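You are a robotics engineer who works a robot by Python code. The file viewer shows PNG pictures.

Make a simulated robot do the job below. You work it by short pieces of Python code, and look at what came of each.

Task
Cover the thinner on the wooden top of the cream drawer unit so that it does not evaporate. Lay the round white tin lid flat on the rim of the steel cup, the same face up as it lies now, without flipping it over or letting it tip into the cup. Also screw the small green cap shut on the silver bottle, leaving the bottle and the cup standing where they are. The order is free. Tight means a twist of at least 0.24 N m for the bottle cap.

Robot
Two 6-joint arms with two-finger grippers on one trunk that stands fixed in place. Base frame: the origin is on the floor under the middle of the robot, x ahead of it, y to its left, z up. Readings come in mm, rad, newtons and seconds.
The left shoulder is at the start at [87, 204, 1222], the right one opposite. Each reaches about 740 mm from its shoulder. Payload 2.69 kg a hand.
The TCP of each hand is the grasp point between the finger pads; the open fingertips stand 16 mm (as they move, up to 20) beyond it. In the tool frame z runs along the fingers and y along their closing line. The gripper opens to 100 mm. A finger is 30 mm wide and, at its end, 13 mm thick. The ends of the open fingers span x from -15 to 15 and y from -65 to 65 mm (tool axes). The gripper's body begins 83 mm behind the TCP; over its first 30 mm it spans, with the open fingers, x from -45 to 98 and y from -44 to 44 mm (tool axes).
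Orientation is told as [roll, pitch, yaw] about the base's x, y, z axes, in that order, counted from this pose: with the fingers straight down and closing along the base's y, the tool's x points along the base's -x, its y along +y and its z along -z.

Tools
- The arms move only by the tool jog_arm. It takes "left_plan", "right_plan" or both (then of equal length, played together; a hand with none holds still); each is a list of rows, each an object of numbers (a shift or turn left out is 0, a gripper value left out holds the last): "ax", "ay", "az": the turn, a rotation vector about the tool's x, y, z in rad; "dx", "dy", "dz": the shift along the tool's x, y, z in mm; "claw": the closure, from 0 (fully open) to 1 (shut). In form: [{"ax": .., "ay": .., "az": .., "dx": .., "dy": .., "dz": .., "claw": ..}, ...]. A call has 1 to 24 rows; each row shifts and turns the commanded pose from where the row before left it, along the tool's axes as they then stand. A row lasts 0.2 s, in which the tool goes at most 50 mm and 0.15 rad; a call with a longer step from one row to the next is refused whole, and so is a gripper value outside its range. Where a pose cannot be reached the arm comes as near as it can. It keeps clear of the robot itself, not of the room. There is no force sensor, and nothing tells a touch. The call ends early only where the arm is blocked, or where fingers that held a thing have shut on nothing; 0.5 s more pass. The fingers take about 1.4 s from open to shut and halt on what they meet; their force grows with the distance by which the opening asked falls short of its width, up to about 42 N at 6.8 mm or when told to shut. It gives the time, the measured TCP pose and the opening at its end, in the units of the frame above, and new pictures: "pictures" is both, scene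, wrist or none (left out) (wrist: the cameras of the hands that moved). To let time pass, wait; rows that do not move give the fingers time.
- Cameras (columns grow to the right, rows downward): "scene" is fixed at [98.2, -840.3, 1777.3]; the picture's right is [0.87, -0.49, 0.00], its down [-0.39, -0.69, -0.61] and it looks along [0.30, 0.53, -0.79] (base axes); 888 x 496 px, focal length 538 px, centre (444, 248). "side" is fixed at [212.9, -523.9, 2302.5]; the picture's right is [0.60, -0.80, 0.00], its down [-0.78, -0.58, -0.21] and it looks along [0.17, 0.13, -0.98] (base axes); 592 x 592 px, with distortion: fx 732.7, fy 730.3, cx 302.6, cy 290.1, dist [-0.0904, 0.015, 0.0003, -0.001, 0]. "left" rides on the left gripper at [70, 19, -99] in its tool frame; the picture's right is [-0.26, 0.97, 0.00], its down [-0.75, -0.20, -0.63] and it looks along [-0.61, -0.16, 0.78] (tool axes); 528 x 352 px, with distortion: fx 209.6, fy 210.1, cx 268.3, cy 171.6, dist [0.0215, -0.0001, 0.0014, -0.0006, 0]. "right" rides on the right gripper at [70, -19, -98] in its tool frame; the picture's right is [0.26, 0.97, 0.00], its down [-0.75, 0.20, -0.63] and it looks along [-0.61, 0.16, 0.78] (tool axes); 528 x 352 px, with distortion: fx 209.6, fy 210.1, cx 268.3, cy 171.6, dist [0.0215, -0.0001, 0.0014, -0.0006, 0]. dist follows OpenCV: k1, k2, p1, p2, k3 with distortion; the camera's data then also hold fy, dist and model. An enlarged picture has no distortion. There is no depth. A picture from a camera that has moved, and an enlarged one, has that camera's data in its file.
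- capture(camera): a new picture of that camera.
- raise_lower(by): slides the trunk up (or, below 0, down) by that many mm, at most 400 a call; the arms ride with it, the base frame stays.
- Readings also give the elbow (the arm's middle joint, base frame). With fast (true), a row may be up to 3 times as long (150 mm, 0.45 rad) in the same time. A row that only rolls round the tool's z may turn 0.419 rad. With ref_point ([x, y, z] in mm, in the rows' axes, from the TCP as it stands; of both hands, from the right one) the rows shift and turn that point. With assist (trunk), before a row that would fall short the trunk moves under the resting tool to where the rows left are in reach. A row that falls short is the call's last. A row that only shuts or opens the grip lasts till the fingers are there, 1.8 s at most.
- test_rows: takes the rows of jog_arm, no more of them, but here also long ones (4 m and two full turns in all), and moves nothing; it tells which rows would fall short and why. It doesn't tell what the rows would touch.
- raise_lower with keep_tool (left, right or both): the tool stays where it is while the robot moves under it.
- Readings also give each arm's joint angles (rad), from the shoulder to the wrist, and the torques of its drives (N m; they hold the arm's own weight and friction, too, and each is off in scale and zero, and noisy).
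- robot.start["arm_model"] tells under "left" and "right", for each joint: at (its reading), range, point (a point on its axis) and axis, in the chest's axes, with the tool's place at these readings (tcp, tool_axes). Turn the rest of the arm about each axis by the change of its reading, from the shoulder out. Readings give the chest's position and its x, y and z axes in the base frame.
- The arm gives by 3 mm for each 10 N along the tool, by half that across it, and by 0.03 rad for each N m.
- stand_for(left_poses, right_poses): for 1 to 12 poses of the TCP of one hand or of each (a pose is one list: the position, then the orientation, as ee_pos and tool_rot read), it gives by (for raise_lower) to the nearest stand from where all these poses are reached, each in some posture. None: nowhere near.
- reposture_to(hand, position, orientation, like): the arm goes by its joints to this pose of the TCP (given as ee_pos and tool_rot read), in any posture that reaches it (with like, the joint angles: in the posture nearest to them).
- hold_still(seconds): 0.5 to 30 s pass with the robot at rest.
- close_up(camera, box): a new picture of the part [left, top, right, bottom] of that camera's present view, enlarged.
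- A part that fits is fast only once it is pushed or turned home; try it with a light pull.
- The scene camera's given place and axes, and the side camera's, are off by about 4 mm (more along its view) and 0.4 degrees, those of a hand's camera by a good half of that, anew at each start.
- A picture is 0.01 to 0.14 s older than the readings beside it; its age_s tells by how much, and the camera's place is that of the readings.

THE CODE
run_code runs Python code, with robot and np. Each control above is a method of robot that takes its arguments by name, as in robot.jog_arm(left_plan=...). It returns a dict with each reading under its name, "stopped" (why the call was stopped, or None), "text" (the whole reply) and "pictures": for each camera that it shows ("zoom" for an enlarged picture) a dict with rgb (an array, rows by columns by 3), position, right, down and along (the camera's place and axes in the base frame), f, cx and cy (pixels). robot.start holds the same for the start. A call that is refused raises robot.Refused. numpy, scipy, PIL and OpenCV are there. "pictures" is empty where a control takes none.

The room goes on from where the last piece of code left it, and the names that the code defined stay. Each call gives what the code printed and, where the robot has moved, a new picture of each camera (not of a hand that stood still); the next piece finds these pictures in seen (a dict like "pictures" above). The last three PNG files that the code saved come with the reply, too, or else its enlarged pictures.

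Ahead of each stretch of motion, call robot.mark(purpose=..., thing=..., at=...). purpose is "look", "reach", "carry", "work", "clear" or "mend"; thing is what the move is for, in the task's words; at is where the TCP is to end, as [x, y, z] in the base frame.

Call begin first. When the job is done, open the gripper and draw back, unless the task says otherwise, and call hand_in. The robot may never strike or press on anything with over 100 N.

Request:
begin()

```text
The code runs in /workdir/runs/start0.
t: 0.0
left_ee_pos: [542.8, -12.6, 1189.3]
left_tool_rot: [0.001, -0.001, 0.001]
left_finger_gap: 99.9
left_joint angles: [1.981, -0.094, 0.0, 0.225, 0.482, -2.011, 0.618]
left_joint torques: [13.23, 6.03, 0.73, 4.95, -0.66, 0.07, -0.03]
left_elbow: [321.3, 59.0, 1315.5]
right_ee_pos: [289.1, -422.3, 1251.8]
right_tool_rot: [0.002, 0.002, 0.0]
right_finger_gap: 100.2
right_joint angles: [0.483, 2.243, 0.0, 1.871, 2.361, -1.826, 0.387]
right_joint torques: [4.63, 5.73, 0.04, -2.4, -1.07, 0.02, -0.03]
right_elbow: [55.7, -434.6, 1377.8]
trunk travel left (down, up): [-755.0, 185.0]
chest position: [-0.7, -0.3, 1195.8]
chest axes: [[1.0, 0.0, -0.0001], [0.0, 1.0, 0.0002], [0.0001, -0.0002, 1.0]]
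at 0 s; pictures: scene, right, left, side
```

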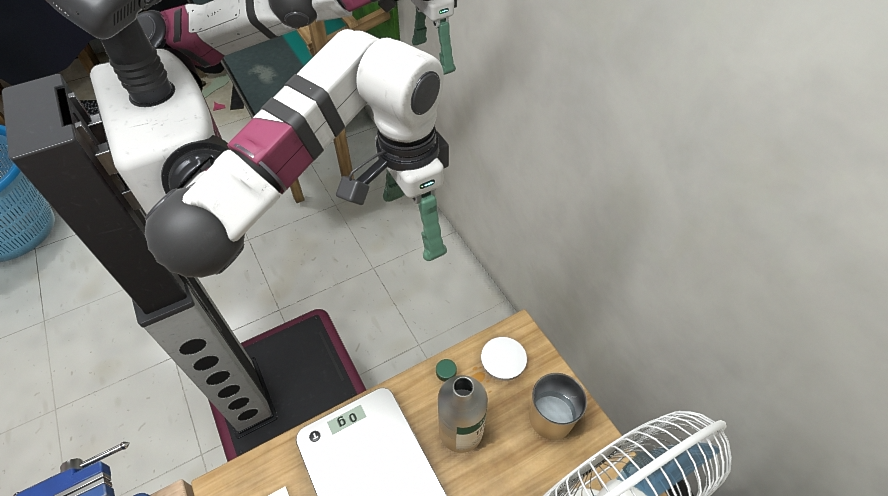

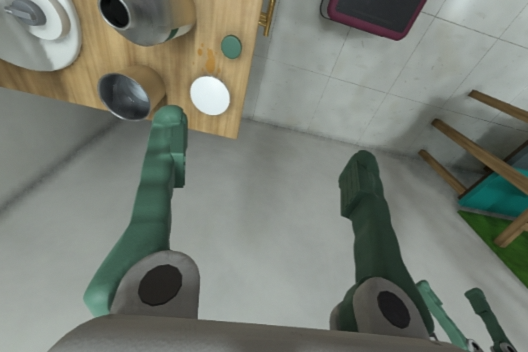

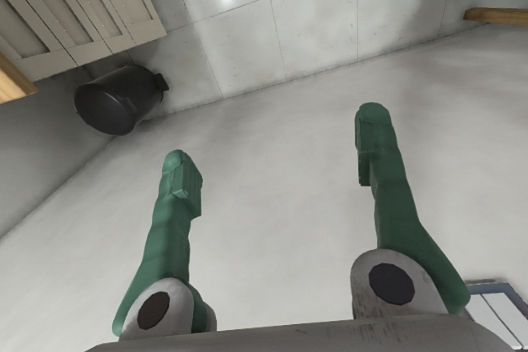

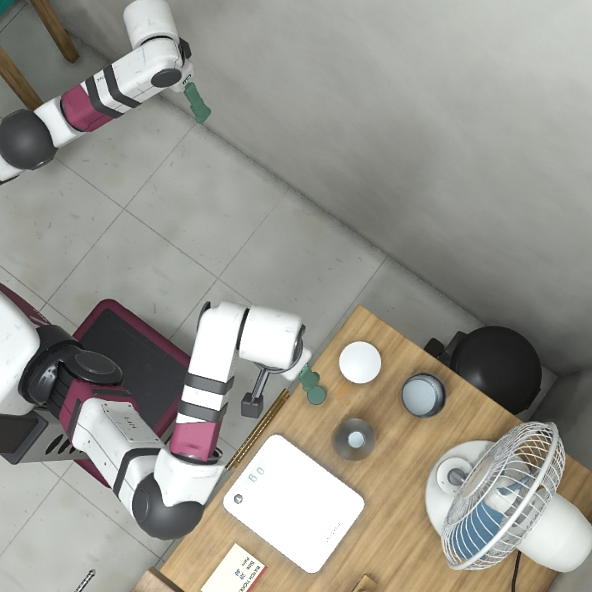

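```python
print(robot.start.keys())
import json
print(robot.start['arm_model'])
for k,v in robot.start['pictures'].items():
    print(k,{a:b for a,b in v.items() if a!='rgb'})
z1=robot.close_up(camera='scene',box=[420,320,600,460])
z2=robot.close_up(camera='side',box=[290,320,460,490])
z3=robot.close_up(camera='right',box=[80,0,280,140])
for z in (z1,z2,z3):
    print(z.keys()); print({a:(b if a!='rgb' else b.shape) for a,b in z['pictures']['zoom'].items()})
```

```text
dict_keys(['stopped', 'text', 't', 'left_ee_pos', 'left_tool_rot', 'left_finger_gap', 'left_joint angles', 'left_joint torques', 'left_elbow', 'right_ee_pos', 'right_tool_rot', 'right_finger_gap', 'right_joint angles', 'right_joint torques', 'right_elbow', 'trunk travel left (down, up)', 'chest position', 'chest axes', 'pictures', 'arm_model'])
{'left': {'at': [1.98025, -0.09407, 0.0, 0.22585, 0.48136, -2.0101, 0.61837], 'range': [[-1.15192, 2.96706], [-0.40143, 2.56563], [0.0, 0.0], [0.03491, 2.51327], [-2.86234, 2.86234], [-2.00713, 2.00713], [-3.00197, 3.00197]], 'point': [[69.8, 148.3, 0.0], [87.2, 204.7, 25.4], [160.3, 163.6, 45.9], [319.9, 60.5, 117.9], [391.3, 25.3, 128.1], [542.1, -12.2, 196.7], [542.2, -12.3, 141.7]], 'axis': [[0.0, -0.9554, -0.2953], [-0.3982, -0.2709, 0.8764], [0.0, 0.0, 0.0], [-0.3522, -0.837, -0.4188], [-0.7363, 0.524, -0.4281], [-0.5797, -0.8148, -0.0003], [-0.0027, 0.0015, 1.0]], 'slides': [False, False, False, False, False, False, False], 'tcp': [542.7, -12.5, -8.3], 'tool_axes': [[-1.0, 0.0, -0.0027], [0.0, 1.0, -0.0015], [0.0027, -0.0015, -1.0]]}, 'right': {'at': [0.48276, 2.24292, 0.0, 1.87029, 2.36161, -1.82492, 0.38694], 'range': [[-1.15192, 2.96706], [-0.40143, 2.56563], [0.0, 0.0], [0.03491, 2.51327], [-2.86234, 2.86234], [-2.00713, 2.00713], [-3.00197, 3.00197]],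 'point': [[69.8, -147.8, 0.1], [78.6, -211.4, 2.2], [64.1, -279.9, 52.5], [54.4, -436.2, 182.1], [124.7, -428.4, 220.0], [289.6, -422.6, 260.3], [289.6, -422.6, 205.3]], 'axis': [[0.0, -0.9553, 0.2957], [-0.8857, -0.1373, -0.4436], [0.0, 0.0, 0.0], [-0.4325, 0.5914, 0.6806], [0.8961, 0.3656, 0.2518], [0.3778, -0.9259, 0.0], [0.0004, 0.0001, -1.0]], 'slides': [False, False, False, False, False, False, False], 'tcp': [289.7, -422.6, 55.3], 'tool_axes': [[-1.0, -0.0005, -0.0004], [-0.0005, 1.0, 0.0001], [0.0004, 0.0001, -1.0]]}}
scene {'position': array([  98.2, -840.3, 1777.3]), 'right': array([ 0.8723, -0.4889,  0.    ]), 'down': array([-0.3871, -0.6908, -0.6107]), 'along': array([ 0.2986,  0.5327, -0.7919]), 'f': 538.0, 'cx': 444.0, 'cy': 248.0, 'age_s': 0.022}
right {'position': array([ 220.4, -441.5, 1349.8]), 'right': array([-0.2574,  0.9663,  0.0024]), 'down': array([0.7491, 0.1981, 0.6322]), 'along': array([ 0.6104,  0.1646, -0.7748]), 'f': 209.6, 'cx': 268.3, 'cy': 171.6, 'fy': 210.1, 'dist': array([ 0.0215, -0.0001,  0.0014, -0.0006,  0.    ]), 'model': 'radial', 'age_s': 0.04}
left {'position': array([ 471.2,    6.2, 1286.9]), 'right': array([ 2.581e-01,  9.662e-01, -1.000e-04]), 'down': array([ 0.7496, -0.2001,  0.6309]), 'along': array([ 0.6095, -0.163 , -0.7759]), 'f': 209.6, 'cx': 268.3, 'cy': 171.6, 'fy': 210.1, 'dist': array([ 0.0215, -0.0001,  0.0014, -0.0006,  0.    ]), 'model': 'radial', 'age_s': 0.024}
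side {'position': array([ 212.9, -523.9, 2302.5]), 'right': array([ 0.5983, -0.8012,  0.    ]), 'down': array([-0.7833, -0.5849, -0.2105]), 'along': array([ 0.1687,  0.126 , -0.9776]), 'f': 732.7, 'cx': 302.6, 'cy': 290.1, 'fy': 730.3, 'dist': array([-0.0904,  0.015 ,  0.0003, -0.001 ,  0.    ]), 'model': 'radial', 'age_s': 0.038}
dict_keys(['stopped', 'text', '3.54 times; it has an f, cx and cy of its own', 'pictures'])
{'position': array([  98.2, -840.3, 1777.3]), 'right': array([ 0.8723, -0.4889,  0.    ]), 'down': array([-0.3871, -0.6908, -0.6107]), 'along': array([ 0.2986,  0.5327, -0.7919]), 'f': 1905.9, 'cx': 210.2, 'cy': -255.1, 'age_s': 0.022, 'rgb': (496, 888, 3)}
dict_keys(['stopped', 'text', '3.43 times; it has an f, cx and cy of its own', 'pictures'])
{'position': array([ 212.9, -523.9, 2302.5]), 'right': array([ 0.5983, -0.8012,  0.    ]), 'down': array([-0.7833, -0.5849, -0.2105]), 'along': array([ 0.1687,  0.126 , -0.9776]), 'f': 2509.9, 'cx': 44.7, 'cy': -102.9, 'age_s': 0.038, 'rgb': (592, 592, 3)}
dict_keys(['stopped', 'text', '2.56 times; it has an f, cx and cy of its own', 'pictures'])
{'position': array([ 220.4, -441.5, 1349.8]), 'right': array([-0.2574,  0.9663,  0.0024]), 'down': array([0.7491, 0.1981, 0.6322]), 'along': array([ 0.6104,  0.1646, -0.7748]), 'f': 537.2, 'cx': 485.9, 'cy': 434.0, 'age_s': 0.04, 'rgb': (354, 528, 3)}
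at 0 s; pictures: 002_zoom.png, 003_zoom.png, 004_zoom.png
```

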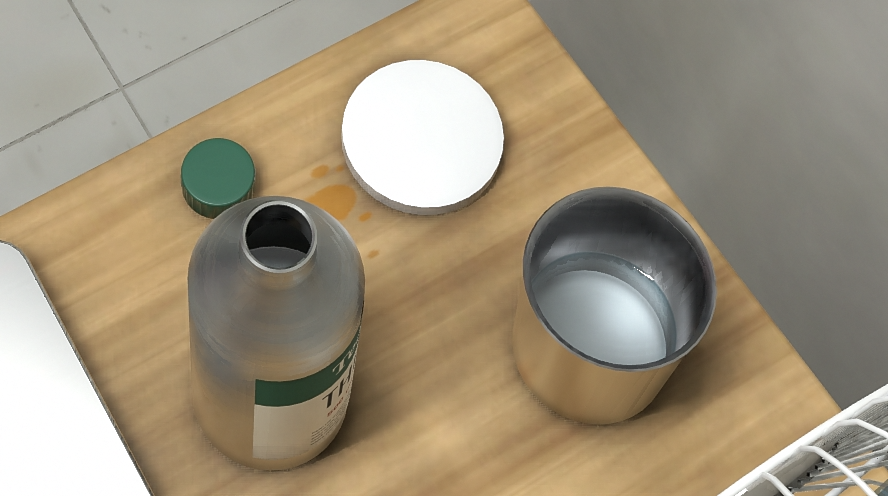

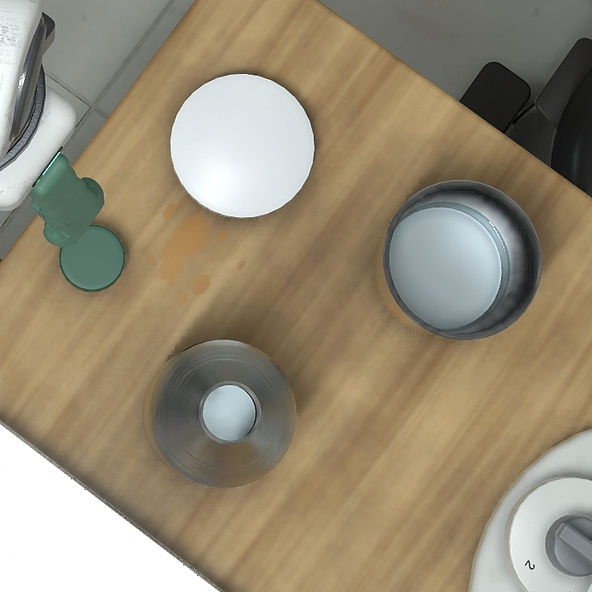

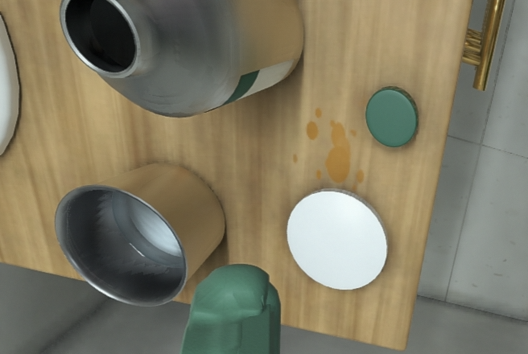

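```python
import cv2
from scipy.optimize import least_squares
from scipy.spatial.transform import Rotation as Rot
from PIL import Image, ImageDraw
def ray(c,u,v):
    if 'dist' in c:
        K=np.array([[c['f'],0,c['cx']],[0,c['fy'],c['cy']],[0,0,1.]])
        x,y=cv2.undistortPoints(np.array([[[u,v]]],float),K,np.array(c['dist']))[0,0]
    else:
        x=(u-c['cx'])/c['f'];y=(v-c['cy'])/c['f']
    d=np.array(c['right'])*x+np.array(c['down'])*y+np.array(c['along'])
    return np.array(c['position']),d/np.linalg.norm(d)
def proj(c,P):
    P=np.atleast_2d(P)-c['position']
    X=P@c['right'];Y=P@c['down'];Z=P@c['along']
    if 'dist' in c:
        K=np.array([[c['f'],0,c['cx']],[0,c['fy'],c['cy']],[0,0,1.]])
        return cv2.projectPoints(np.c_[X,Y,Z],np.zeros(3),np.zeros(3),K,np.array(c['dist']))[0][:,0]
    return np.c_[c['cx']+c['f']*X/Z,c['cy']+c['f']*Y/Z]
def tri(obs):
    A=np.zeros((3,3));b=np.zeros(3);rs=[]
    for c,u,v in obs:
        o,d=ray(c,u,v);M=np.eye(3)-np.outer(d,d);A+=M;b+=M@o;rs.append((o,M))
    p=np.linalg.solve(A,b)
    return p.round(1),[round(float(np.linalg.norm(M@(p-o))),1) for o,M in rs]
def onz(c,u,v,z):
    o,d=ray(c,u,v);return o+d*(z-o[2])/d[2]
Z1,Z2,Z3=[z['pictures']['zoom'] for z in (z1,z2,z3)]
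S=robot.start['pictures']
print('lid',tri([(Z1,422.5,133.5),(Z2,242.5,145),(Z3,337,240)]), tri([(Z1,422.5,133.5),(Z2,242.5,145)]))
print('cap',tri([(Z1,218,172),(Z2,92,258),(Z3,391,118)]))
print('bottle top',tri([(Z1,279.5,236),(Z2,230,412),(Z3,98,29)]))
print('cup',tri([(Z1,619.5,278),(Z2,462,260),(Z3,121,245)]))
print('stain',tri([(Z1,374,254),(Z2,241,265),(Z3,295,159)]))
print('corner',tri([(S['scene'],526,310),(S['side'],360,305),(Z3,405,349)]))
```

```text
lid (array([ 404.5, -517.9,  900.3]), [3.0, 3.1, 1.9]) (array([ 406.4, -515.5,  892.2]), [2.4, 2.4])
cap (array([ 303.6, -487.6,  904.6]), [3.0, 2.8, 1.5])
bottle top (array([ 272.1, -589.9, 1073.6]), [2.9, 4.1, 2.0])
cup (array([ 412.9, -646.1,  981.9]), [2.5, 3.6, 2.0])
stain (array([ 351.7, -556.5,  892.5]), [3.1, 2.4, 1.8])
corner (array([ 500.1, -448.9,  886.1]), [1.9, 1.3, 1.5])
at 0 s; pictures: none, as the robot has not moved
```

```python
def zoom(cam,P,half):
    c=robot.capture(camera=cam)['pictures'][cam]
    u,v=proj(c,np.array(P,float))[0]
    H,W=c['rgb'].shape[:2]
    b=[max(0,int(u-half)),max(0,int(v-half)),min(W,int(u+half)),min(H,int(v+half))]
    return robot.close_up(camera=cam,box=b)['pictures']['zoom']
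ZZ={}
for n,P in dict(lid=[404,-518,897],cap=[303,-488,897],bot=[272,-590,1000],cup=[413,-646,950]).items():
    ZZ[n,'scene']=zoom('scene',P,44)
    ZZ[n,'side']=zoom('side',P,48)
Image.fromarray(np.hstack([ZZ['lid','scene']['rgb'],ZZ['cap','scene']['rgb']])).save('a.png')
Image.fromarray(np.hstack([ZZ['bot','scene']['rgb'],ZZ['cup','scene']['rgb']])).save('b.png')
Image.fromarray(np.vstack([np.hstack([ZZ['lid','side']['rgb'],ZZ['cap','side']['rgb']]),np.hstack([ZZ['bot','side']['rgb'],ZZ['cup','side']['rgb']])])).save('c.png')
for rot in ([0,-1.57,-1.3],[0,-1.3,-1.3]):
    print(robot.stand_for(left_poses=[[272,-590,1000]+rot])['text'])
print(robot.stand_for(right_poses=[[413,-646,992,0,0,0]])['text'])
print(robot.stand_for(right_poses=[[404,-518,905,0,0,0],[303,-488,905,0,0,0],[272,-590,1085,0,0,0]])['text'])
```

```text
by: None
by: None
by: None
by: None
at 0 s; pictures: scene, side, a.png, b.png, c.png
```

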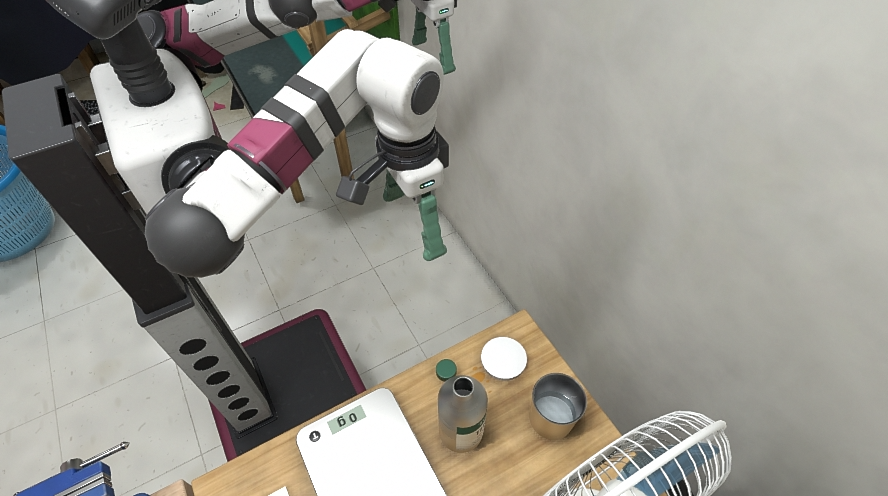

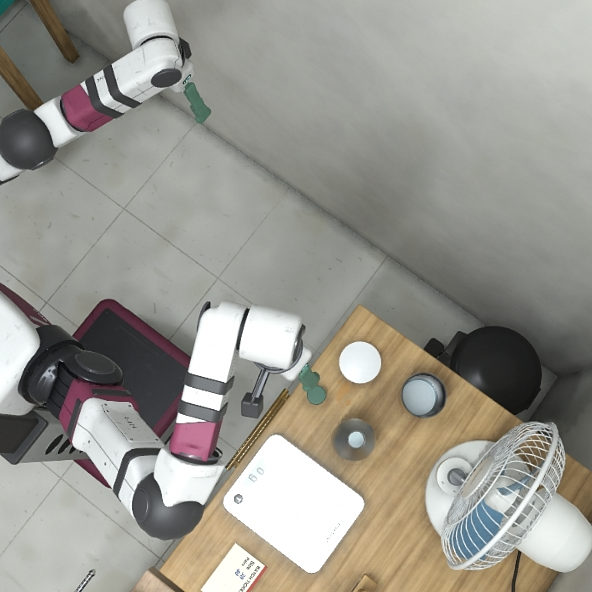

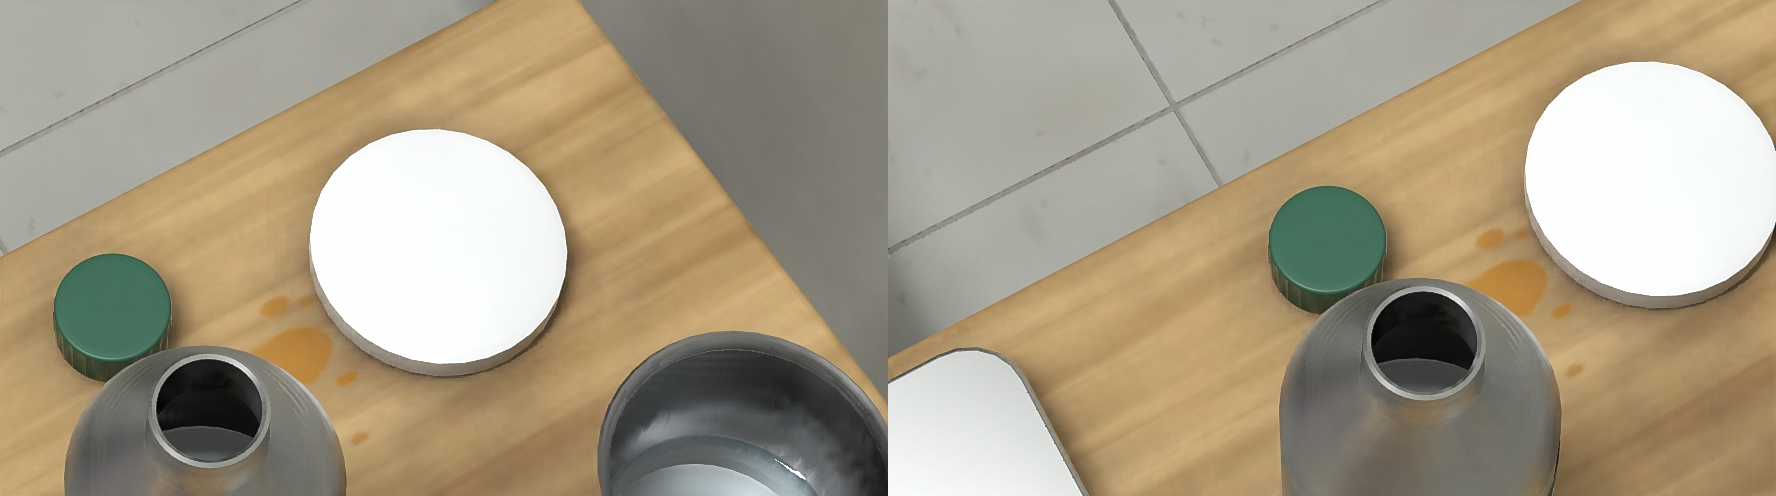

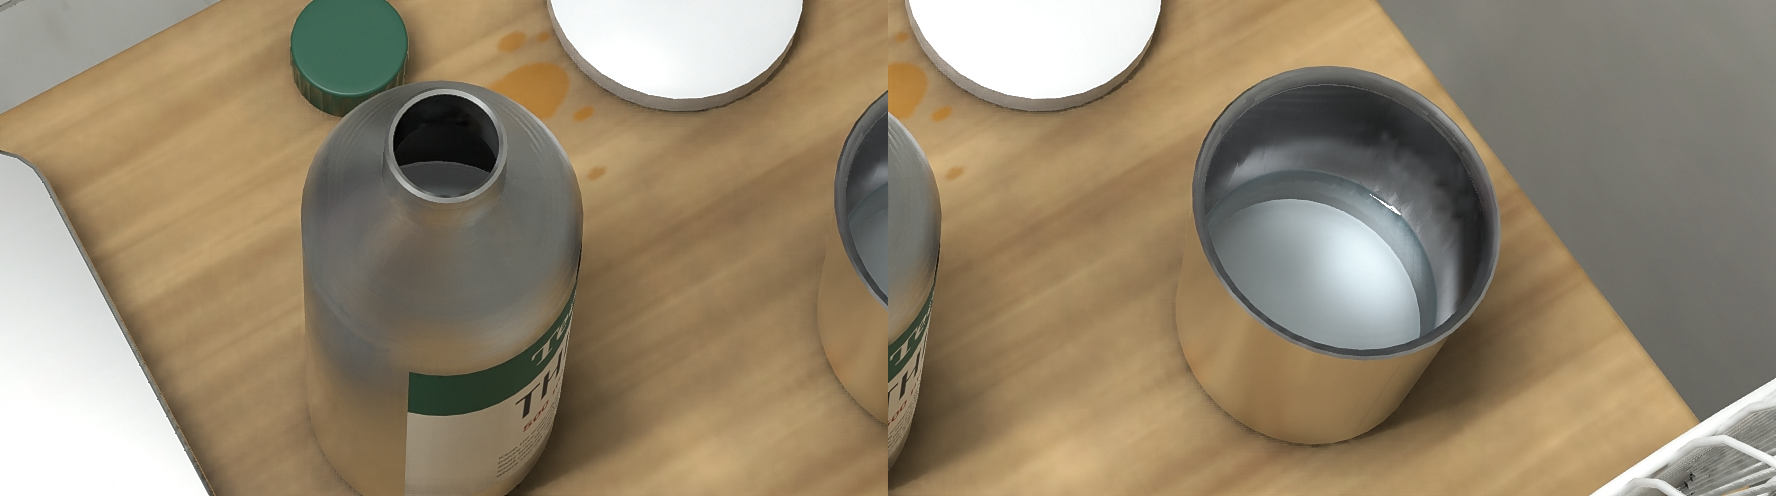

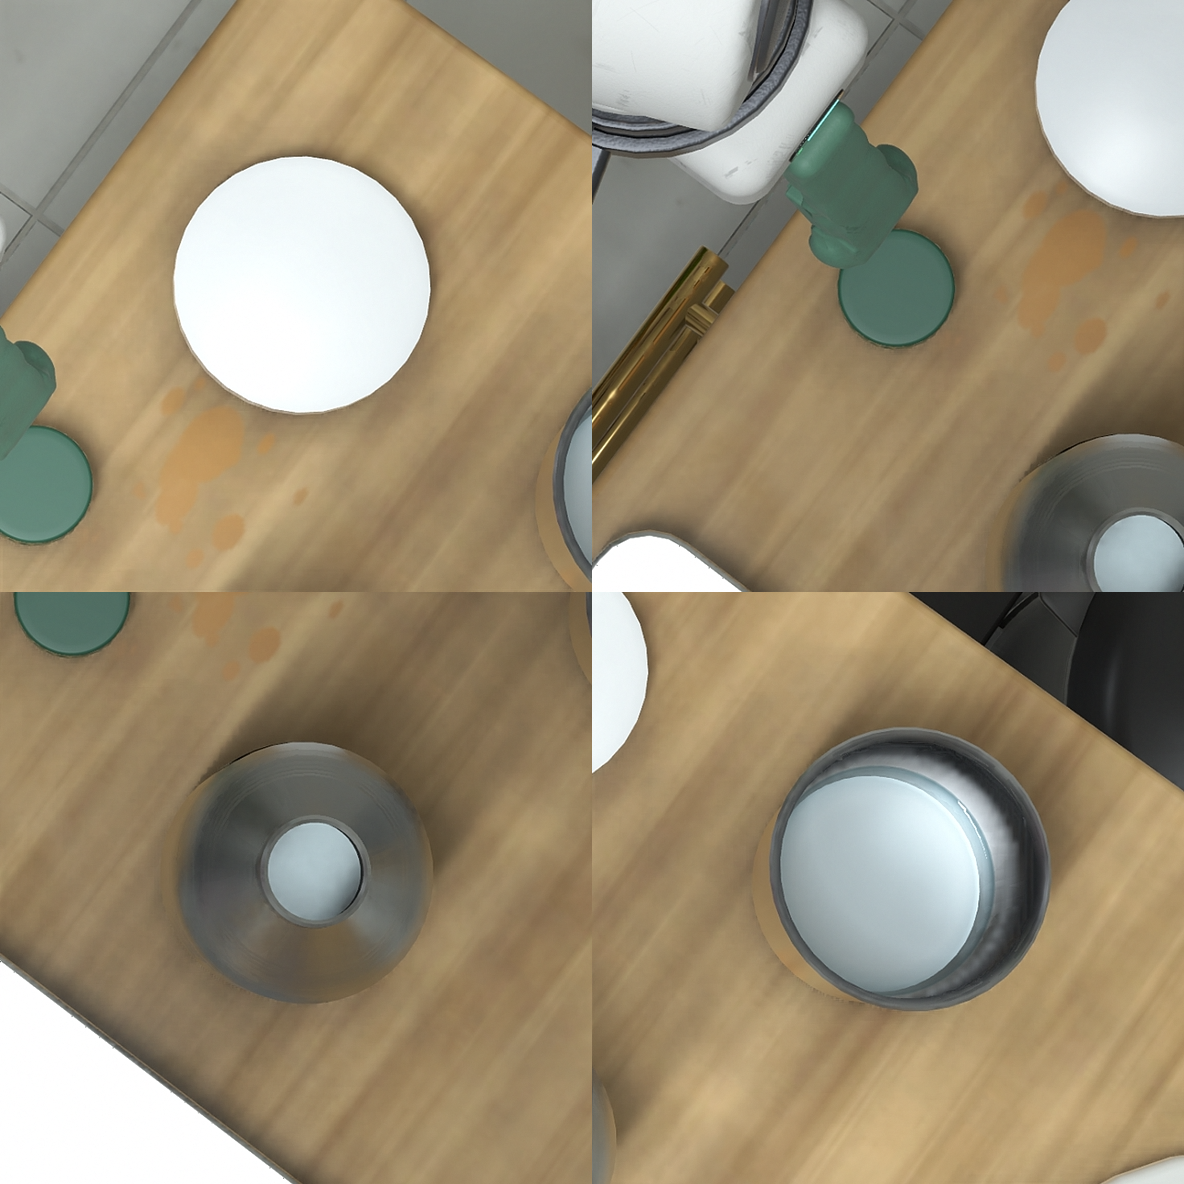

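```python
AM=robot.start['arm_model']
R0=np.diag([-1.,1,-1])
def Rm(rpy): return Rot.from_euler('xyz',rpy).as_matrix()@R0
def rpy(R): return Rot.from_matrix(R@R0.T).as_euler('xyz')
def fk(q,hand='right',pts=False):
    m=AM[hand];P=np.array(m['point'],float);A=np.array(m['axis'],float)
    R=np.eye(3);t=np.zeros(3);out=[];axs=[]
    for i in range(7):
        out.append(R@P[i]+t);axs.append(R@A[i])
        if np.linalg.norm(A[i])<.5: continue
        r=Rot.from_rotvec(A[i]/np.linalg.norm(A[i])*(q[i]-m['at'][i])).as_matrix()
        t=R@(P[i]-r@P[i])+t;R=R@r
    p=R@np.array(m['tcp'])+t;Rt=R@np.array(m['tool_axes']).T
    return (p,Rt,np.array(out),np.array(axs)) if pts else (p,Rt)
idx=[0,1,3,4,5,6]
def ik(p,R,q0,chest=1195.8,hand='right'):
    rg=np.array(AM[hand]['range'])[idx];p=np.array(p,float)-[-0.7,-0.3,chest]
    def f(x):
        q=np.zeros(7);q[idx]=x;pp,RR=fk(q,hand)
        return np.r_[pp-p,200*Rot.from_matrix(RR@R.T).as_rotvec()]
    s=least_squares(f,np.clip(np.array(q0)[idx],rg[:,0]+1e-4,rg[:,1]-1e-4),bounds=(rg[:,0],rg[:,1]))
    q=np.zeros(7);q[idx]=s.x
    return q,np.linalg.norm(s.fun)
np.set_printoptions(precision=3,suppress=True,linewidth=150)
q0=np.array(robot.start['right_joint angles'])
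for n,P in dict(lid=[404,-518,905],cap=[303,-488,905],bot=[272,-590,1085],bot2=[272,-590,1120],cup=[413,-646,995]).items():
    print(n,robot.stand_for(right_poses=[P+[0,0,0]])['text'],robot.stand_for(right_poses=[P+[0,0,-0.9]])['text'])
    for ch in (1195.8,1100,1000):
        print('   ',ch,ik(P,Rm([0,0,0]),q0,ch))
```

```text
lid by: -100.0 by: -100.0
    1195.8 (array([ 0.318,  1.002,  0.   ,  1.513,  1.003, -1.844,  0.046]), np.float64(2.7566145852523645e-13))
    1100 (array([ 0.417,  1.206,  0.   ,  1.607,  1.248, -1.98 ,  0.168]), np.float64(3.7483725295766125e-13))
    1000 (array([ 0.521,  1.441,  0.   ,  1.646,  1.511, -2.007,  0.247]), np.float64(15.351062370988119))
cap by: 0.0 by: 0.0
    1195.8 (array([-0.278,  1.453,  0.   ,  2.041,  1.355, -1.383,  0.393]), np.float64(2.918190967179353e-13))
    1100 (array([-0.368,  2.022,  0.   ,  1.99 ,  1.887, -1.12 ,  0.302]), np.float64(17.790324881588127))
    1000 (array([-0.014,  2.048,  0.   ,  1.849,  2.062, -1.53 ,  0.242]), np.float64(28.979700850865893))
bot by: None by: None
    1195.8 (array([-0.293,  2.043,  0.   ,  1.361,  2.132, -1.493, -0.281]), np.float64(29.21708270548504))
    1100 (array([ 0.132,  2.016,  0.   ,  1.273,  1.99 , -1.879, -0.23 ]), np.float64(18.578850671094916))
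    1000 (array([-0.231,  2.39 ,  0.   ,  0.869,  2.378, -1.872, -0.545]), np.float64(2.4430178195732397e-11))
bot2 by: -100.0 by: -100.0
    1195.8 (array([-0.145,  2.033,  0.   ,  1.317,  2.087, -1.644, -0.268]), np.float64(28.261351881742737))
    1100 (array([ 0.295,  2.005,  0.   ,  1.267,  1.929, -1.997, -0.203]), np.float64(8.40204882659571))
    1000 (array([-0.551,  2.512,  0.   ,  0.442,  2.577, -2.007, -0.768]), np.float64(6.066671646752581))
cup by: None by: None
    1195.8 (array([ 1.019,  1.084,  0.   ,  0.368,  0.601, -1.699, -0.707]), np.float64(8.308367022561765))
    1100 (array([ 1.25 ,  1.146,  0.   ,  0.347,  0.456, -1.856, -0.74 ]), np.float64(14.01816703534335))
    1000 (array([ 1.533,  1.171,  0.   ,  0.297,  0.237, -1.951, -0.785]), np.float64(32.167117859408556))
at 0 s; pictures: scene, side
```

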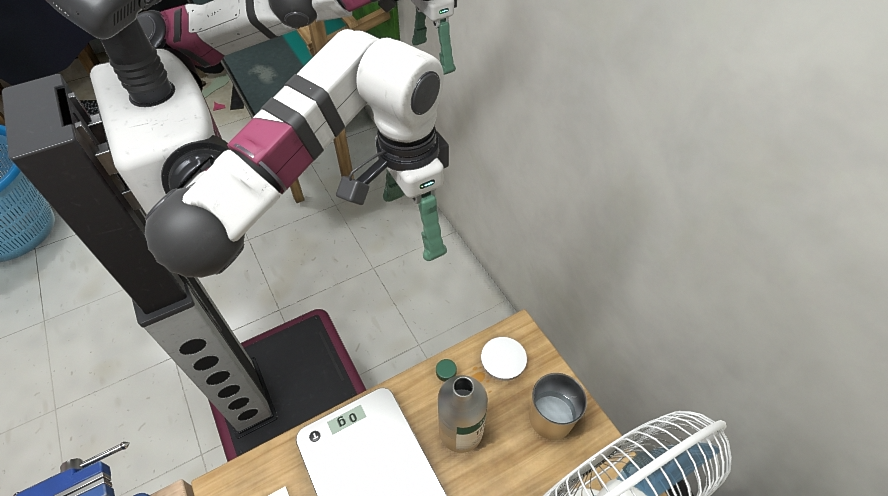

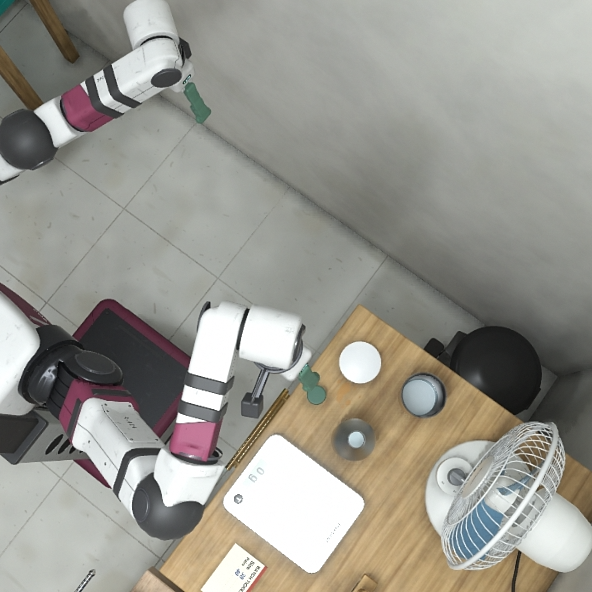

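```python
rng=np.random.default_rng(0)
RG=np.array(AM['right']['range'])
def ikall(p,R,chest,n=14):
    sols=[];best=1e9
    for i in range(n):
        q,e=ik(p,R,rng.uniform(RG[:,0],RG[:,1]+1e-9),chest)
        best=min(best,e)
        if e<0.5 and not any(np.abs(q-s).max()<.05 for s in sols): sols.append(q)
    return sols,best
import time
t=time.time()
for n,P in dict(bot=[272,-590,1078]).items():
    for ch in (1380,1350,1300,1250,1150,1050,1000,950):
        s,b=ikall(P,Rm([0,0,0]),ch)
        print(n,ch,round(b,1))
        for q in s: print('      ',q,'elbow',(fk(q,pts=True)[2][3]+[0,0,ch]).round())
print(time.time()-t)
p,R,pts,axs=fk(np.zeros(7),pts=True);print(p,pts,axs)
```

```text
bot 1380 0.0
       [-0.254  1.454  0.     1.124 -1.56   1.306  2.604] elbow [  62. -498. 1344.]
bot 1350 0.0
       [-0.489  1.726  0.     1.679  1.708 -1.088 -0.036] elbow [  66. -498. 1389.]
       [-0.329  1.564  0.     1.16  -1.434  1.288  2.612] elbow [  62. -501. 1345.]
bot 1300 2.5
bot 1250 15.4
bot 1150 20.0
bot 1050 0.0
       [ 0.076  2.052  0.     0.76  -1.279  1.966  2.394] elbow [  95. -466. 1185.]
bot 1000 0.0
       [-0.367  2.263  0.     0.421 -0.901  2.005  2.163] elbow [ 128. -438. 1169.]
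bot 950 9.7
6.338277578353882
[  69.908 -269.166 -727.893] [[  69.8   -147.8      0.1  ]
 [  69.795 -212.04     0.132]
 [  69.872 -212.06   -86.081]
 [  97.335 -212.083 -287.49 ]
 [  69.848 -212.11  -362.881]
 [  69.871 -269.084 -522.893]
 [  69.854 -269.1   -577.893]] [[ 0.    -0.955  0.296]
 [-1.    -0.    -0.   ]
 [ 0.     0.     0.   ]
 [ 0.    -1.     0.   ]
 [ 0.    -0.    -1.   ]
 [ 0.    -1.     0.   ]
 [ 0.    -0.    -1.   ]]
at 0 s; pictures: none, as the robot has not moved
```

```python
def jac(q):
    p,R,pts,axs=fk(q,pts=True)
    return np.array([np.r_[np.cross(axs[i],p-pts[i])/1000,axs[i]] for i in idx]).T
def smin(q):
    J=jac(q).copy();J[3:]*=0.2
    return np.linalg.svd(J)[1][-1]
for ch in (1380,1360,1340,1320,1070,1050,1030,1010):
    s,b=ikall([272,-590,1078],Rm([0,0,0]),ch,n=40)
    print(ch,round(b,1))
    for q in s: print('      ',q,'elbow',(fk(q,pts=True)[2][3]+[0,0,ch]).round(),round(smin(q),4))
for z in (1060,1070,1080,1090,1100,1110):
    print(z,robot.stand_for(right_poses=[[272,-590,z,0,0,0]])['text'])
```

```text
1380 0.0
       [-0.254  1.454  0.     1.124 -1.56   1.306  2.604] elbow [  62. -498. 1344.] 0.0492
       [-0.364  1.52   0.     1.653  1.511 -1.228 -0.025] elbow [  54. -500. 1364.] 0.0404
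1360 0.0
       [-0.301  1.525  0.     1.149 -1.48   1.297  2.612] elbow [  62. -500. 1344.] 0.0423
       [-0.438  1.648  0.     1.674  1.631 -1.146 -0.025] elbow [  60. -500. 1379.] 0.0306
1340 0.0
       [-0.562  1.824  0.     1.677  1.812 -1.008 -0.064] elbow [  76. -493. 1403.] 0.0167
       [-0.362  1.606  0.     1.17  -1.382  1.275  2.61 ] elbow [  62. -501. 1347.] 0.0334
       [-1.086  2.326  0.     1.499  2.664 -0.627 -0.574] elbow [ 178. -446. 1459.] 0.0104
1320 0.0
       [-0.462  1.707  0.     1.186 -1.245  1.227  2.591] elbow [  65. -499. 1354.] 0.0208
       [-0.965  2.003  0.     1.227 -0.689  0.907  2.386] elbow [ 101. -482. 1411.] 0.0195
1070 3.7
1050 0.0
       [ 0.076  2.052  0.     0.76  -1.279  1.966  2.394] elbow [  95. -466. 1185.] 0.0145
1030 0.0
       [ 0.187  2.134  0.     1.208  2.052 -1.933 -0.269] elbow [  86. -454. 1188.] 0.0107
       [-0.115  2.152  0.     0.651 -1.103  1.949  2.312] elbow [ 104. -453. 1185.] 0.0223
1010 0.0
       [-0.065  2.299  0.     1.039  2.253 -1.858 -0.425] elbow [ 104. -427. 1200.] 0.0192
       [-0.275  2.228  0.     0.513 -0.97   1.976  2.219] elbow [ 118. -443. 1176.] 0.0224
1060 by: 100.0
1070 by: -200.0
1080 by: None
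1090 by: None
1100 by: None
1110 by: None
at 0 s; pictures: scene, side
```

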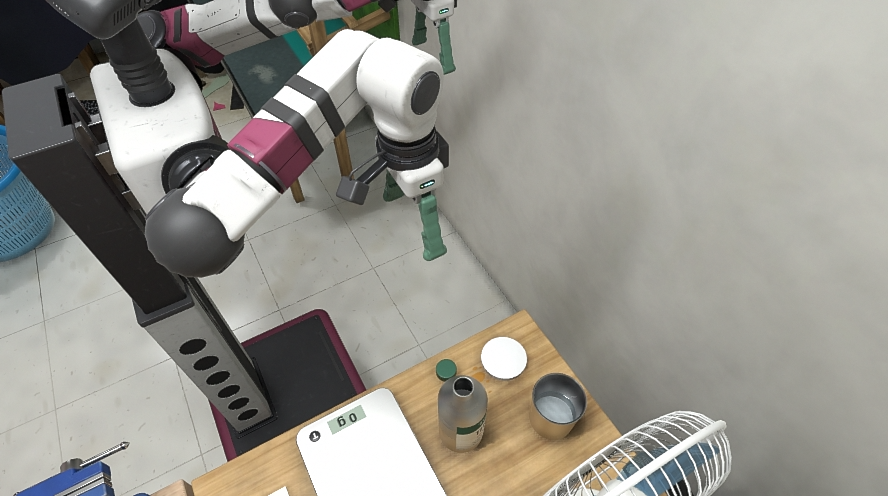

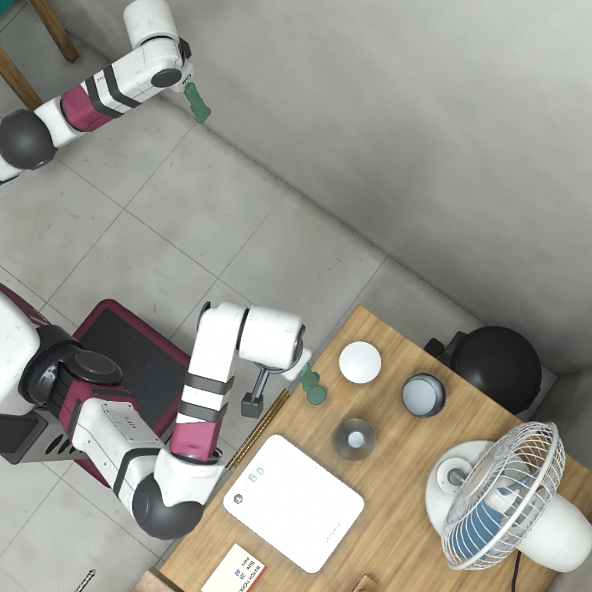

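```python
from scipy.ndimage import map_coordinates, gaussian_filter
def circ(C,r,th): return np.c_[C[0]+r*np.cos(th),C[1]+r*np.sin(th),np.full(len(th),C[2])]
def overlay(c,circs,scale=1,pts=None):
    im=Image.fromarray(c['rgb']).resize((c['rgb'].shape[1]*scale,c['rgb'].shape[0]*scale),Image.BICUBIC);d=ImageDraw.Draw(im)
    for C,r in circs:
        for u,v in (proj(c,circ(C,r,np.linspace(0,2*np.pi,90)))+.5)*scale-.5: d.point((round(u),round(v)),fill=(255,0,0))
    if pts is not None:
        for u,v in (np.array(pts)+.5)*scale-.5: d.ellipse((u-1,v-1,u+1,v+1),fill=(0,0,255))
    return np.array(im)
def fitz(c,pts,z):
    P=np.array([onz(c,u,v,z) for u,v in pts])[:,:2]
    s=least_squares(lambda x:np.linalg.norm(P-x[:2],axis=1)-x[2],[*P.mean(0),30],loss='soft_l1',f_scale=.2)
    return np.array([s.x[0],s.x[1],z]),s.x[2],np.median(np.abs(s.fun))
def edges(c,C,r,w=1.5,feat=None,sign=0,th=None):
    im=c['rgb'].astype(float)
    F=[gaussian_filter(feat(im),.7)] if feat else [gaussian_filter(im[...,k],.7) for k in range(3)]
    if th is None: th=np.linspace(0,2*np.pi,72,endpoint=False)
    rs=np.linspace(r-w,r+w,61);out=[]
    for t in th:
        uv=proj(c,np.c_[C[0]+rs*np.cos(t),C[1]+rs*np.sin(t),np.full(61,C[2])])
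        if uv.min()<2 or uv[:,0].max()>im.shape[1]-3 or uv[:,1].max()>im.shape[0]-3: continue
        g=np.array([np.gradient(map_coordinates(f,[uv[:,1],uv[:,0]],order=3,prefilter=False)) for f in F])
        s=g.sum(0)*sign if sign else np.linalg.norm(g,axis=0)
        k=s.argmax()
        if 1<k<59: out.append(uv[k])
    return np.array(out)
man={('lid','scene'):([(310,243),(432,129),(567,255),(445,363)],898),
('lid','side'):([(174,283),(302,156),(430,285),(302,412)],898),
('cap','scene'):([(381,240),(440,186),(498,240),(440,294)],904),
('cap','side'):([(247,288),(363,288),(305,346),(320,231)],904),
('bot','scene'):([(388,146),(445,89),(505,146),(447,203)],1072),
('bot','side'):([(260,279),(315,223),(371,279),(315,335)],1072),
('cup','scene'):([(305,195),(440,66),(612,230),(475,361)],980),
('cup','side'):([(177,277),(318,135),(459,277),(318,418)],980)}
for k,(p,z) in man.items(): print(k,fitz(ZZ[k],p,z))
zf=robot.close_up(camera='scene',box=[400,0,480,85])
zf=robot.close_up(camera='right',box=[400,262,528,352])
zf=robot.close_up(camera='left',box=[130,90,430,290])
```

```text
('lid', 'scene') (array([ 402.891, -515.682,  898.   ]), np.float64(40.52033353917121), np.float64(0.08165101886160642))
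('lid', 'side') (array([ 407.606, -516.609,  898.   ]), np.float64(40.25027367773298), np.float64(0.03808808452522783))
('cap', 'scene') (array([ 300.84, -486.7 ,  904.  ]), np.float64(18.08748878897682), np.float64(0.05419248096583473))
('cap', 'side') (array([ 306.723, -486.824,  904.   ]), np.float64(18.003082785518323), np.float64(0.010869596512488755))
('bot', 'scene') (array([ 269.251, -590.087, 1072.   ]), np.float64(14.51901084177277), np.float64(0.18815440306291364))
('bot', 'side') (array([ 275.545, -588.126, 1072.   ]), np.float64(15.001018289683048), np.float64(0.08572725623986788))
('cup', 'scene') (array([ 411.265, -645.54 ,  980.   ]), np.float64(41.71367159658166), np.float64(0.14112826002122247))
('cup', 'side') (array([ 416.629, -644.136,  980.   ]), np.float64(41.5691959550506), np.float64(0.07761394408905531))
at 0 s; pictures: 044_zoom.png, 045_zoom.png, 046_zoom.png
```

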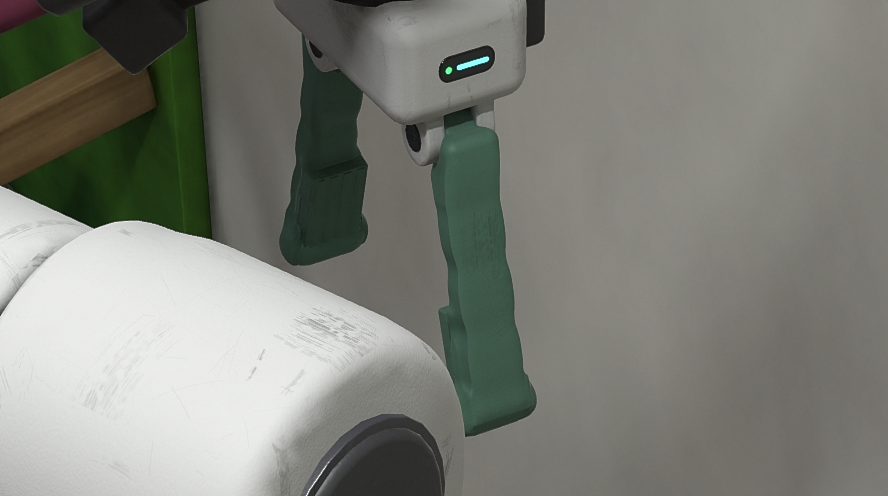

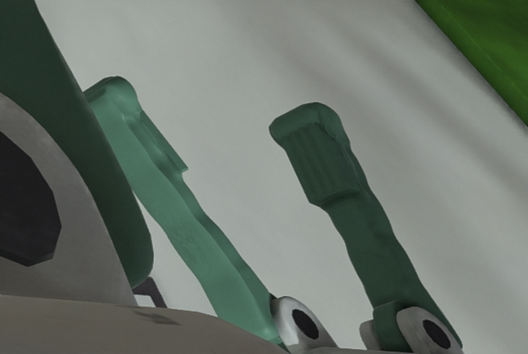

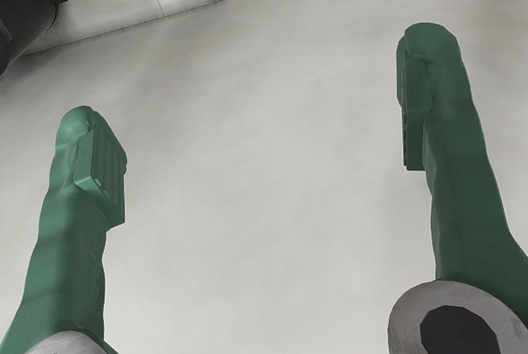

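```python
c=zf['pictures']['zoom'];pL=np.array(robot.start['left_ee_pos']);RL=Rm(robot.start['left_tool_rot'])
def ontoolx(c,u,v,x,p,R):
    o,d=ray(c,u,v);o=R.T@(o-p);d=R.T@d
    return o+d*(x-o[0])/d[0]
for w in (9,11,13):
    print(w)
    for n,(u,v,s) in dict(nb=(91,176,1),fb=(124,222,-1),nt=(96,120,1),ft=(126,160,-1),Rnb=(405,168,1),Rnt=(406,52,1),Rtip=(425,23,1),Ltip=(78,106,1)).items():
        print('  ',n,ontoolx(c,u,v,s*w,pL,RL).round(1))
print('pivot',ontoolx(S['left'],392,283,14,pL,RL),ontoolx(S['left'],153,310,14,pL,RL))
a=robot.close_up(camera='left',box=[140,140,228,222])
a=robot.close_up(camera='left',box=[325,95,425,195])
a=robot.close_up(camera='side',box=[150,50,248,148])
```

```text
9
   nb [  9.  -44.7 -17.6]
   fb [ -9.  -41.9 -21.2]
   nt [  9.  -54.1  14.5]
   ft [ -9.  -49.9  10.8]
   Rnb [  9.   38.7 -37.5]
   Rnt [ 9.  54.8 11.6]
   Rtip [ 9.  66.4 28. ]
   Ltip [  9.  -67.1  29.1]
11
   nb [ 11.  -42.7 -20.2]
   fb [-11.  -43.5 -19.3]
   nt [ 11.  -51.7  10.9]
   ft [-11.  -51.6  13.5]
   Rnb [ 11.   38.  -39.4]
   Rnt [11.  53.7  8.1]
   Rtip [11.  64.9 23.9]
   Ltip [ 11.  -64.3  25. ]
13
   nb [ 13.  -40.6 -22.7]
   fb [-13.  -45.  -17.4]
   nt [ 13.  -49.4   7.4]
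   ft [-13.  -53.3  16.2]
   Rnb [ 13.   37.4 -41.4]
   Rnt [13.  52.5  4.6]
   Rtip [13.  63.4 19.9]
   Ltip [ 13.  -61.6  21. ]
pivot [ 14.     33.636 -75.28 ] [ 14.    -30.202 -75.451]
at 0 s; pictures: 047_zoom.png, 048_zoom.png, 049_zoom.png
```

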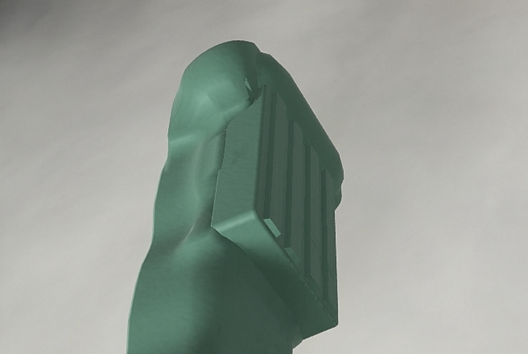

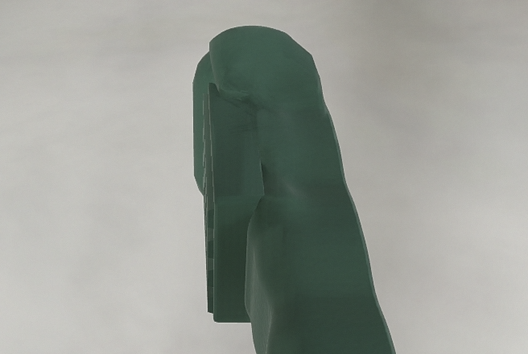

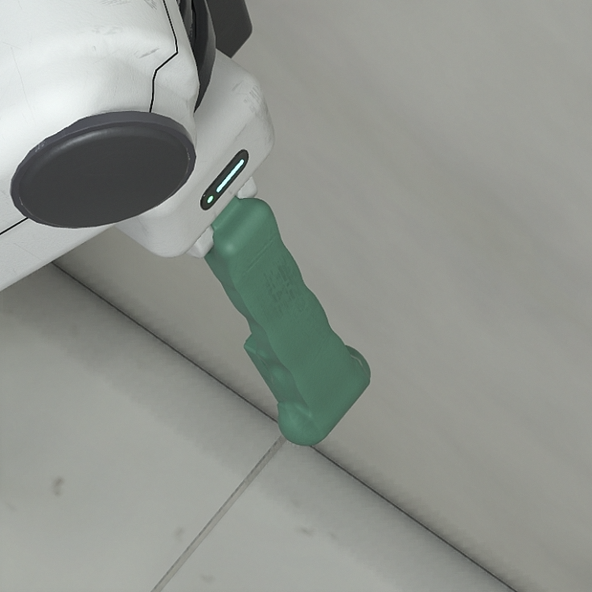

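```python
qg=np.array([0.8,1.1,0,0.6,0.8,-1.7,0.2])
for ch in (1196,1240,1280,1320,1380):
    for tilt in (3,5,7,9,12):
        R=Rm([0,-np.radians(tilt),-0.935])
        o=[]
        for P in ([413,-646,995],[413,-646,1020],[404,-518,908]):
            q,e=ik(P,R,qg,ch);o.append((round(e,1),round(q[3],2),round(smin(q),3)))
        print(ch,tilt,[tuple(float(x) for x in a) for a in o],R[:,2].round(2))
# fan
print(tri([(S['scene'],725,426),(S['side'],553,425)]))
```

```text
1196 3 [(0.9, 0.37, 0.0), (1.2, 0.36, 0.0), (0.0, 1.58, 0.065)] [ 0.03 -0.04 -1.  ]
1196 5 [(0.0, 0.69, 0.018), (0.0, 0.67, 0.017), (0.0, 1.62, 0.066)] [ 0.05 -0.07 -1.  ]
1196 7 [(0.0, 0.84, 0.026), (0.0, 0.83, 0.025), (0.0, 1.66, 0.067)] [ 0.07 -0.1  -0.99]
1196 9 [(0.0, 0.95, 0.032), (0.0, 0.95, 0.031), (0.0, 1.7, 0.067)] [ 0.09 -0.13 -0.99]
1196 12 [(0.0, 1.08, 0.039), (0.0, 1.08, 0.037), (0.0, 1.74, 0.067)] [ 0.12 -0.17 -0.98]
1240 3 [(2.2, 0.37, 0.0), (1.1, 0.37, 0.0), (0.0, 1.49, 0.071)] [ 0.03 -0.04 -1.  ]
1240 5 [(0.0, 0.62, 0.016), (0.0, 0.67, 0.018), (0.0, 1.53, 0.073)] [ 0.05 -0.07 -1.  ]
1240 7 [(0.0, 0.79, 0.026), (0.0, 0.83, 0.027), (0.0, 1.57, 0.075)] [ 0.07 -0.1  -0.99]
1240 9 [(0.0, 0.91, 0.033), (0.0, 0.94, 0.033), (0.0, 1.6, 0.076)] [ 0.09 -0.13 -0.99]
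1240 12 [(0.0, 1.04, 0.041), (0.0, 1.07, 0.04), (0.0, 1.65, 0.078)] [ 0.12 -0.17 -0.98]
1280 3 [(5.7, 0.37, 0.0), (3.3, 0.37, 0.0), (0.0, 1.37, 0.072)] [ 0.03 -0.04 -1.  ]
1280 5 [(0.8, 0.37, 0.0), (0.0, 0.57, 0.012), (0.0, 1.42, 0.076)] [ 0.05 -0.07 -1.  ]
1280 7 [(0.0, 0.67, 0.02), (0.0, 0.76, 0.024), (0.0, 1.45, 0.079)] [ 0.07 -0.1  -0.99]
1280 9 [(0.0, 0.82, 0.03), (0.0, 0.88, 0.032), (0.0, 1.49, 0.082)] [ 0.09 -0.13 -0.99]
1280 12 [(0.0, 0.97, 0.04), (0.0, 1.02, 0.041), (0.0, 1.54, 0.086)] [ 0.12 -0.17 -0.98]
1320 3 [(11.3, 0.37, 0.0), (7.5, 0.37, 0.0), (0.0, 1.22, 0.068)] [ 0.03 -0.04 -1.  ]
1320 5 [(6.5, 0.37, 0.0), (2.7, 0.37, 0.0), (0.0, 1.27, 0.073)] [ 0.05 -0.07 -1.  ]
1320 7 [(1.7, 0.37, 0.0), (0.0, 0.59, 0.015), (0.0, 1.31, 0.077)] [ 0.07 -0.1  -0.99]
1320 9 [(0.0, 0.63, 0.018), (0.0, 0.76, 0.027), (0.0, 1.35, 0.082)] [ 0.09 -0.13 -0.99]
1320 12 [(0.0, 0.83, 0.034), (0.0, 0.92, 0.038), (0.0, 1.4, 0.088)] [ 0.12 -0.17 -0.98]
1380 3 [(23.8, 0.36, 0.0), (18.0, 0.37, 0.0), (0.0, 0.89, 0.048)] [ 0.03 -0.04 -1.  ]
1380 5 [(19.1, 0.36, 0.0), (13.2, 0.36, 0.0), (0.0, 0.96, 0.054)] [ 0.05 -0.07 -1.  ]
1380 7 [(14.5, 0.36, 0.0), (8.5, 0.36, 0.0), (0.0, 1.01, 0.06)] [ 0.07 -0.1  -0.99]
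1380 9 [(9.9, 0.36, 0.0), (3.9, 0.36, 0.0), (0.0, 1.06, 0.066)] [ 0.09 -0.13 -0.99]
1380 12 [(3.2, 0.36, 0.0), (0.0, 0.61, 0.019), (0.0, 1.12, 0.073)] [ 0.12 -0.17 -0.98]
(array([ 464.1, -810.3, 1194.2]), [1.8, 1.8])
at 0 s; pictures: none, as the robot has not moved
```

```python
from scipy.spatial.transform import Slerp
from scipy.interpolate import CubicSpline, PchipInterpolator
cmd=[np.array(robot.start['right_ee_pos'],float),Rm(robot.start['right_tool_rot'])]
def rows_of(poses,start=None):
    p,R=start or cmd;rows=[]
    for ps in poses:
        P,Q=np.array(ps[0],float),ps[1]
        d=R.T@(P-p);a=Rot.from_matrix(R.T@Q).as_rotvec()
        r=dict(dx=d[0],dy=d[1],dz=d[2],ax=a[0],ay=a[1],az=a[2])
        if len(ps)>2 and ps[2] is not None: r['claw']=ps[2]
        rows.append({k:float(v) for k,v in r.items()});p,R=P,Q
    return rows
def bez(ctrl,s):
    c=np.array(ctrl,float)[None]*np.ones((len(s),1,1))
    while c.shape[1]>1: c=c[:,:-1]*(1-s)[:,None,None]+c[:,1:]*s[:,None,None]
    return c[:,0]
def path(ctrl,R1,n,claw=None,rot_span=(0,1)):
    s=np.linspace(0,1,400);B=bez([cmd[0]]+list(ctrl),s)
    L=np.r_[0,np.cumsum(np.linalg.norm(np.diff(B,axis=0),axis=1)+1e-9)];L/=L[-1]
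    t=np.arange(1,n+1)/n;e=0.35*t+0.65*(3*t**2-2*t**3)
    sl=Slerp([0,1],Rot.from_matrix([cmd[1],R1]))
    out=[]
    for i,x in enumerate(e):
        P=np.array([np.interp(x,L,B[:,k]) for k in range(3)])
        out.append((P,sl(np.clip((x-rot_span[0])/(rot_span[1]-rot_span[0]),0,1)).as_matrix(),claw(x) if callable(claw) else claw))
    return out
LOG=[]
def show(r):
    print('stopped',r['stopped'],'t',r['t'],'pos',r['right_ee_pos'],'rot',r['right_tool_rot'],'gap',r['right_finger_gap'])
    print('  cmd',cmd[0].round(1),rpy(cmd[1]),'chest',r.get('chest position'))
    print('  q',r['right_joint angles'],'tau',r['right_joint torques'])
def go(poses,**k):
    r=robot.jog_arm(right_plan=rows_of(poses),**k)
    cmd[0],cmd[1]=np.array(poses[-1][0],float),poses[-1][1]
    LOG.append(r);show(r)
    if r['stopped']: print(r['text'])
    return r
RLID=Rm([0,-np.radians(6),-0.935])
p1=path([[370,-470,1190],[403,-516,1060],[403,-516,960]],RLID,12)
print(robot.test_rows(right_plan=rows_of(p1+[([404,-517,908],RLID),([404,-530,1020],RLID),([413,-646,1020],RLID),([415,-648,992],RLID),([413,-646,1030],RLID),([310,-480,1000],Rm([0,0,-1.57])),([303,-487,908],Rm([0,0,-1.57]))]))['text'])
q=q0
for P,R,_ in p1:
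    q,e=ik(P,R,q);print(P.round(),q,round(e,1),round(smin(q),3))
for uv in [(520,425),(480,460),(445,540)]: print(onz(S['side'],*uv,1080))
```

```text
right hand would fall short: row 8, 9, 10, 11, 12, 13, 14, 15, 16, 17, 18, 19 (row 8: joint 2 at its end (1 is at the shoulder); short by 18.0 mm and 0.052 rad; another posture of the arm reaches the last pose; with assist the robot looks for a place from which the rows are in reach)
[ 299. -428. 1244.] [ 0.387  2.285  0.     1.844  2.362 -1.748  0.363] 0.0 0.021
[ 313. -437. 1230.] [ 0.277  2.311  0.     1.818  2.349 -1.656  0.363] 0.0 0.024
[ 330. -449. 1210.] [ 0.143  2.341  0.     1.787  2.341 -1.541  0.374] 0.0 0.026
[ 347. -461. 1185.] [-0.012  2.376  0.     1.753  2.348 -1.406  0.393] 0.0 0.028
[ 362. -474. 1156.] [-0.184  2.422  0.     1.715  2.378 -1.256  0.416] 0.0 0.029
[ 375. -486. 1123.] [-0.366  2.48   0.     1.671  2.439 -1.101  0.436] 0.0 0.03
[ 386. -496. 1089.] [-0.55   2.546  0.     1.619  2.535 -0.955  0.444] 0.0 0.031
[ 394. -505. 1055.] [-0.671  2.566  0.     1.619  2.568 -0.813  0.504] 5.2 0.028
[ 399. -511. 1024.] [-0.754  2.566  0.     1.656  2.551 -0.671  0.6  ] 13.0 0.023
[ 402. -514.  996.] [-0.819  2.566  0.     1.709  2.493 -0.536  0.728] 20.6 0.018
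[ 403. -516.  974.] [-0.871  2.566  0.     1.78   2.348 -0.412  0.928] 26.5 0.012
[ 403. -516.  960.] [-0.917  2.566  0.     1.835  2.152 -0.323  1.157] 29.4 0.009
[ 455.76  -793.049 1080.   ]
[ 368.856 -771.064 1080.   ]
[ 230.225 -797.442 1080.   ]
at 0 s; pictures: scene, side
```

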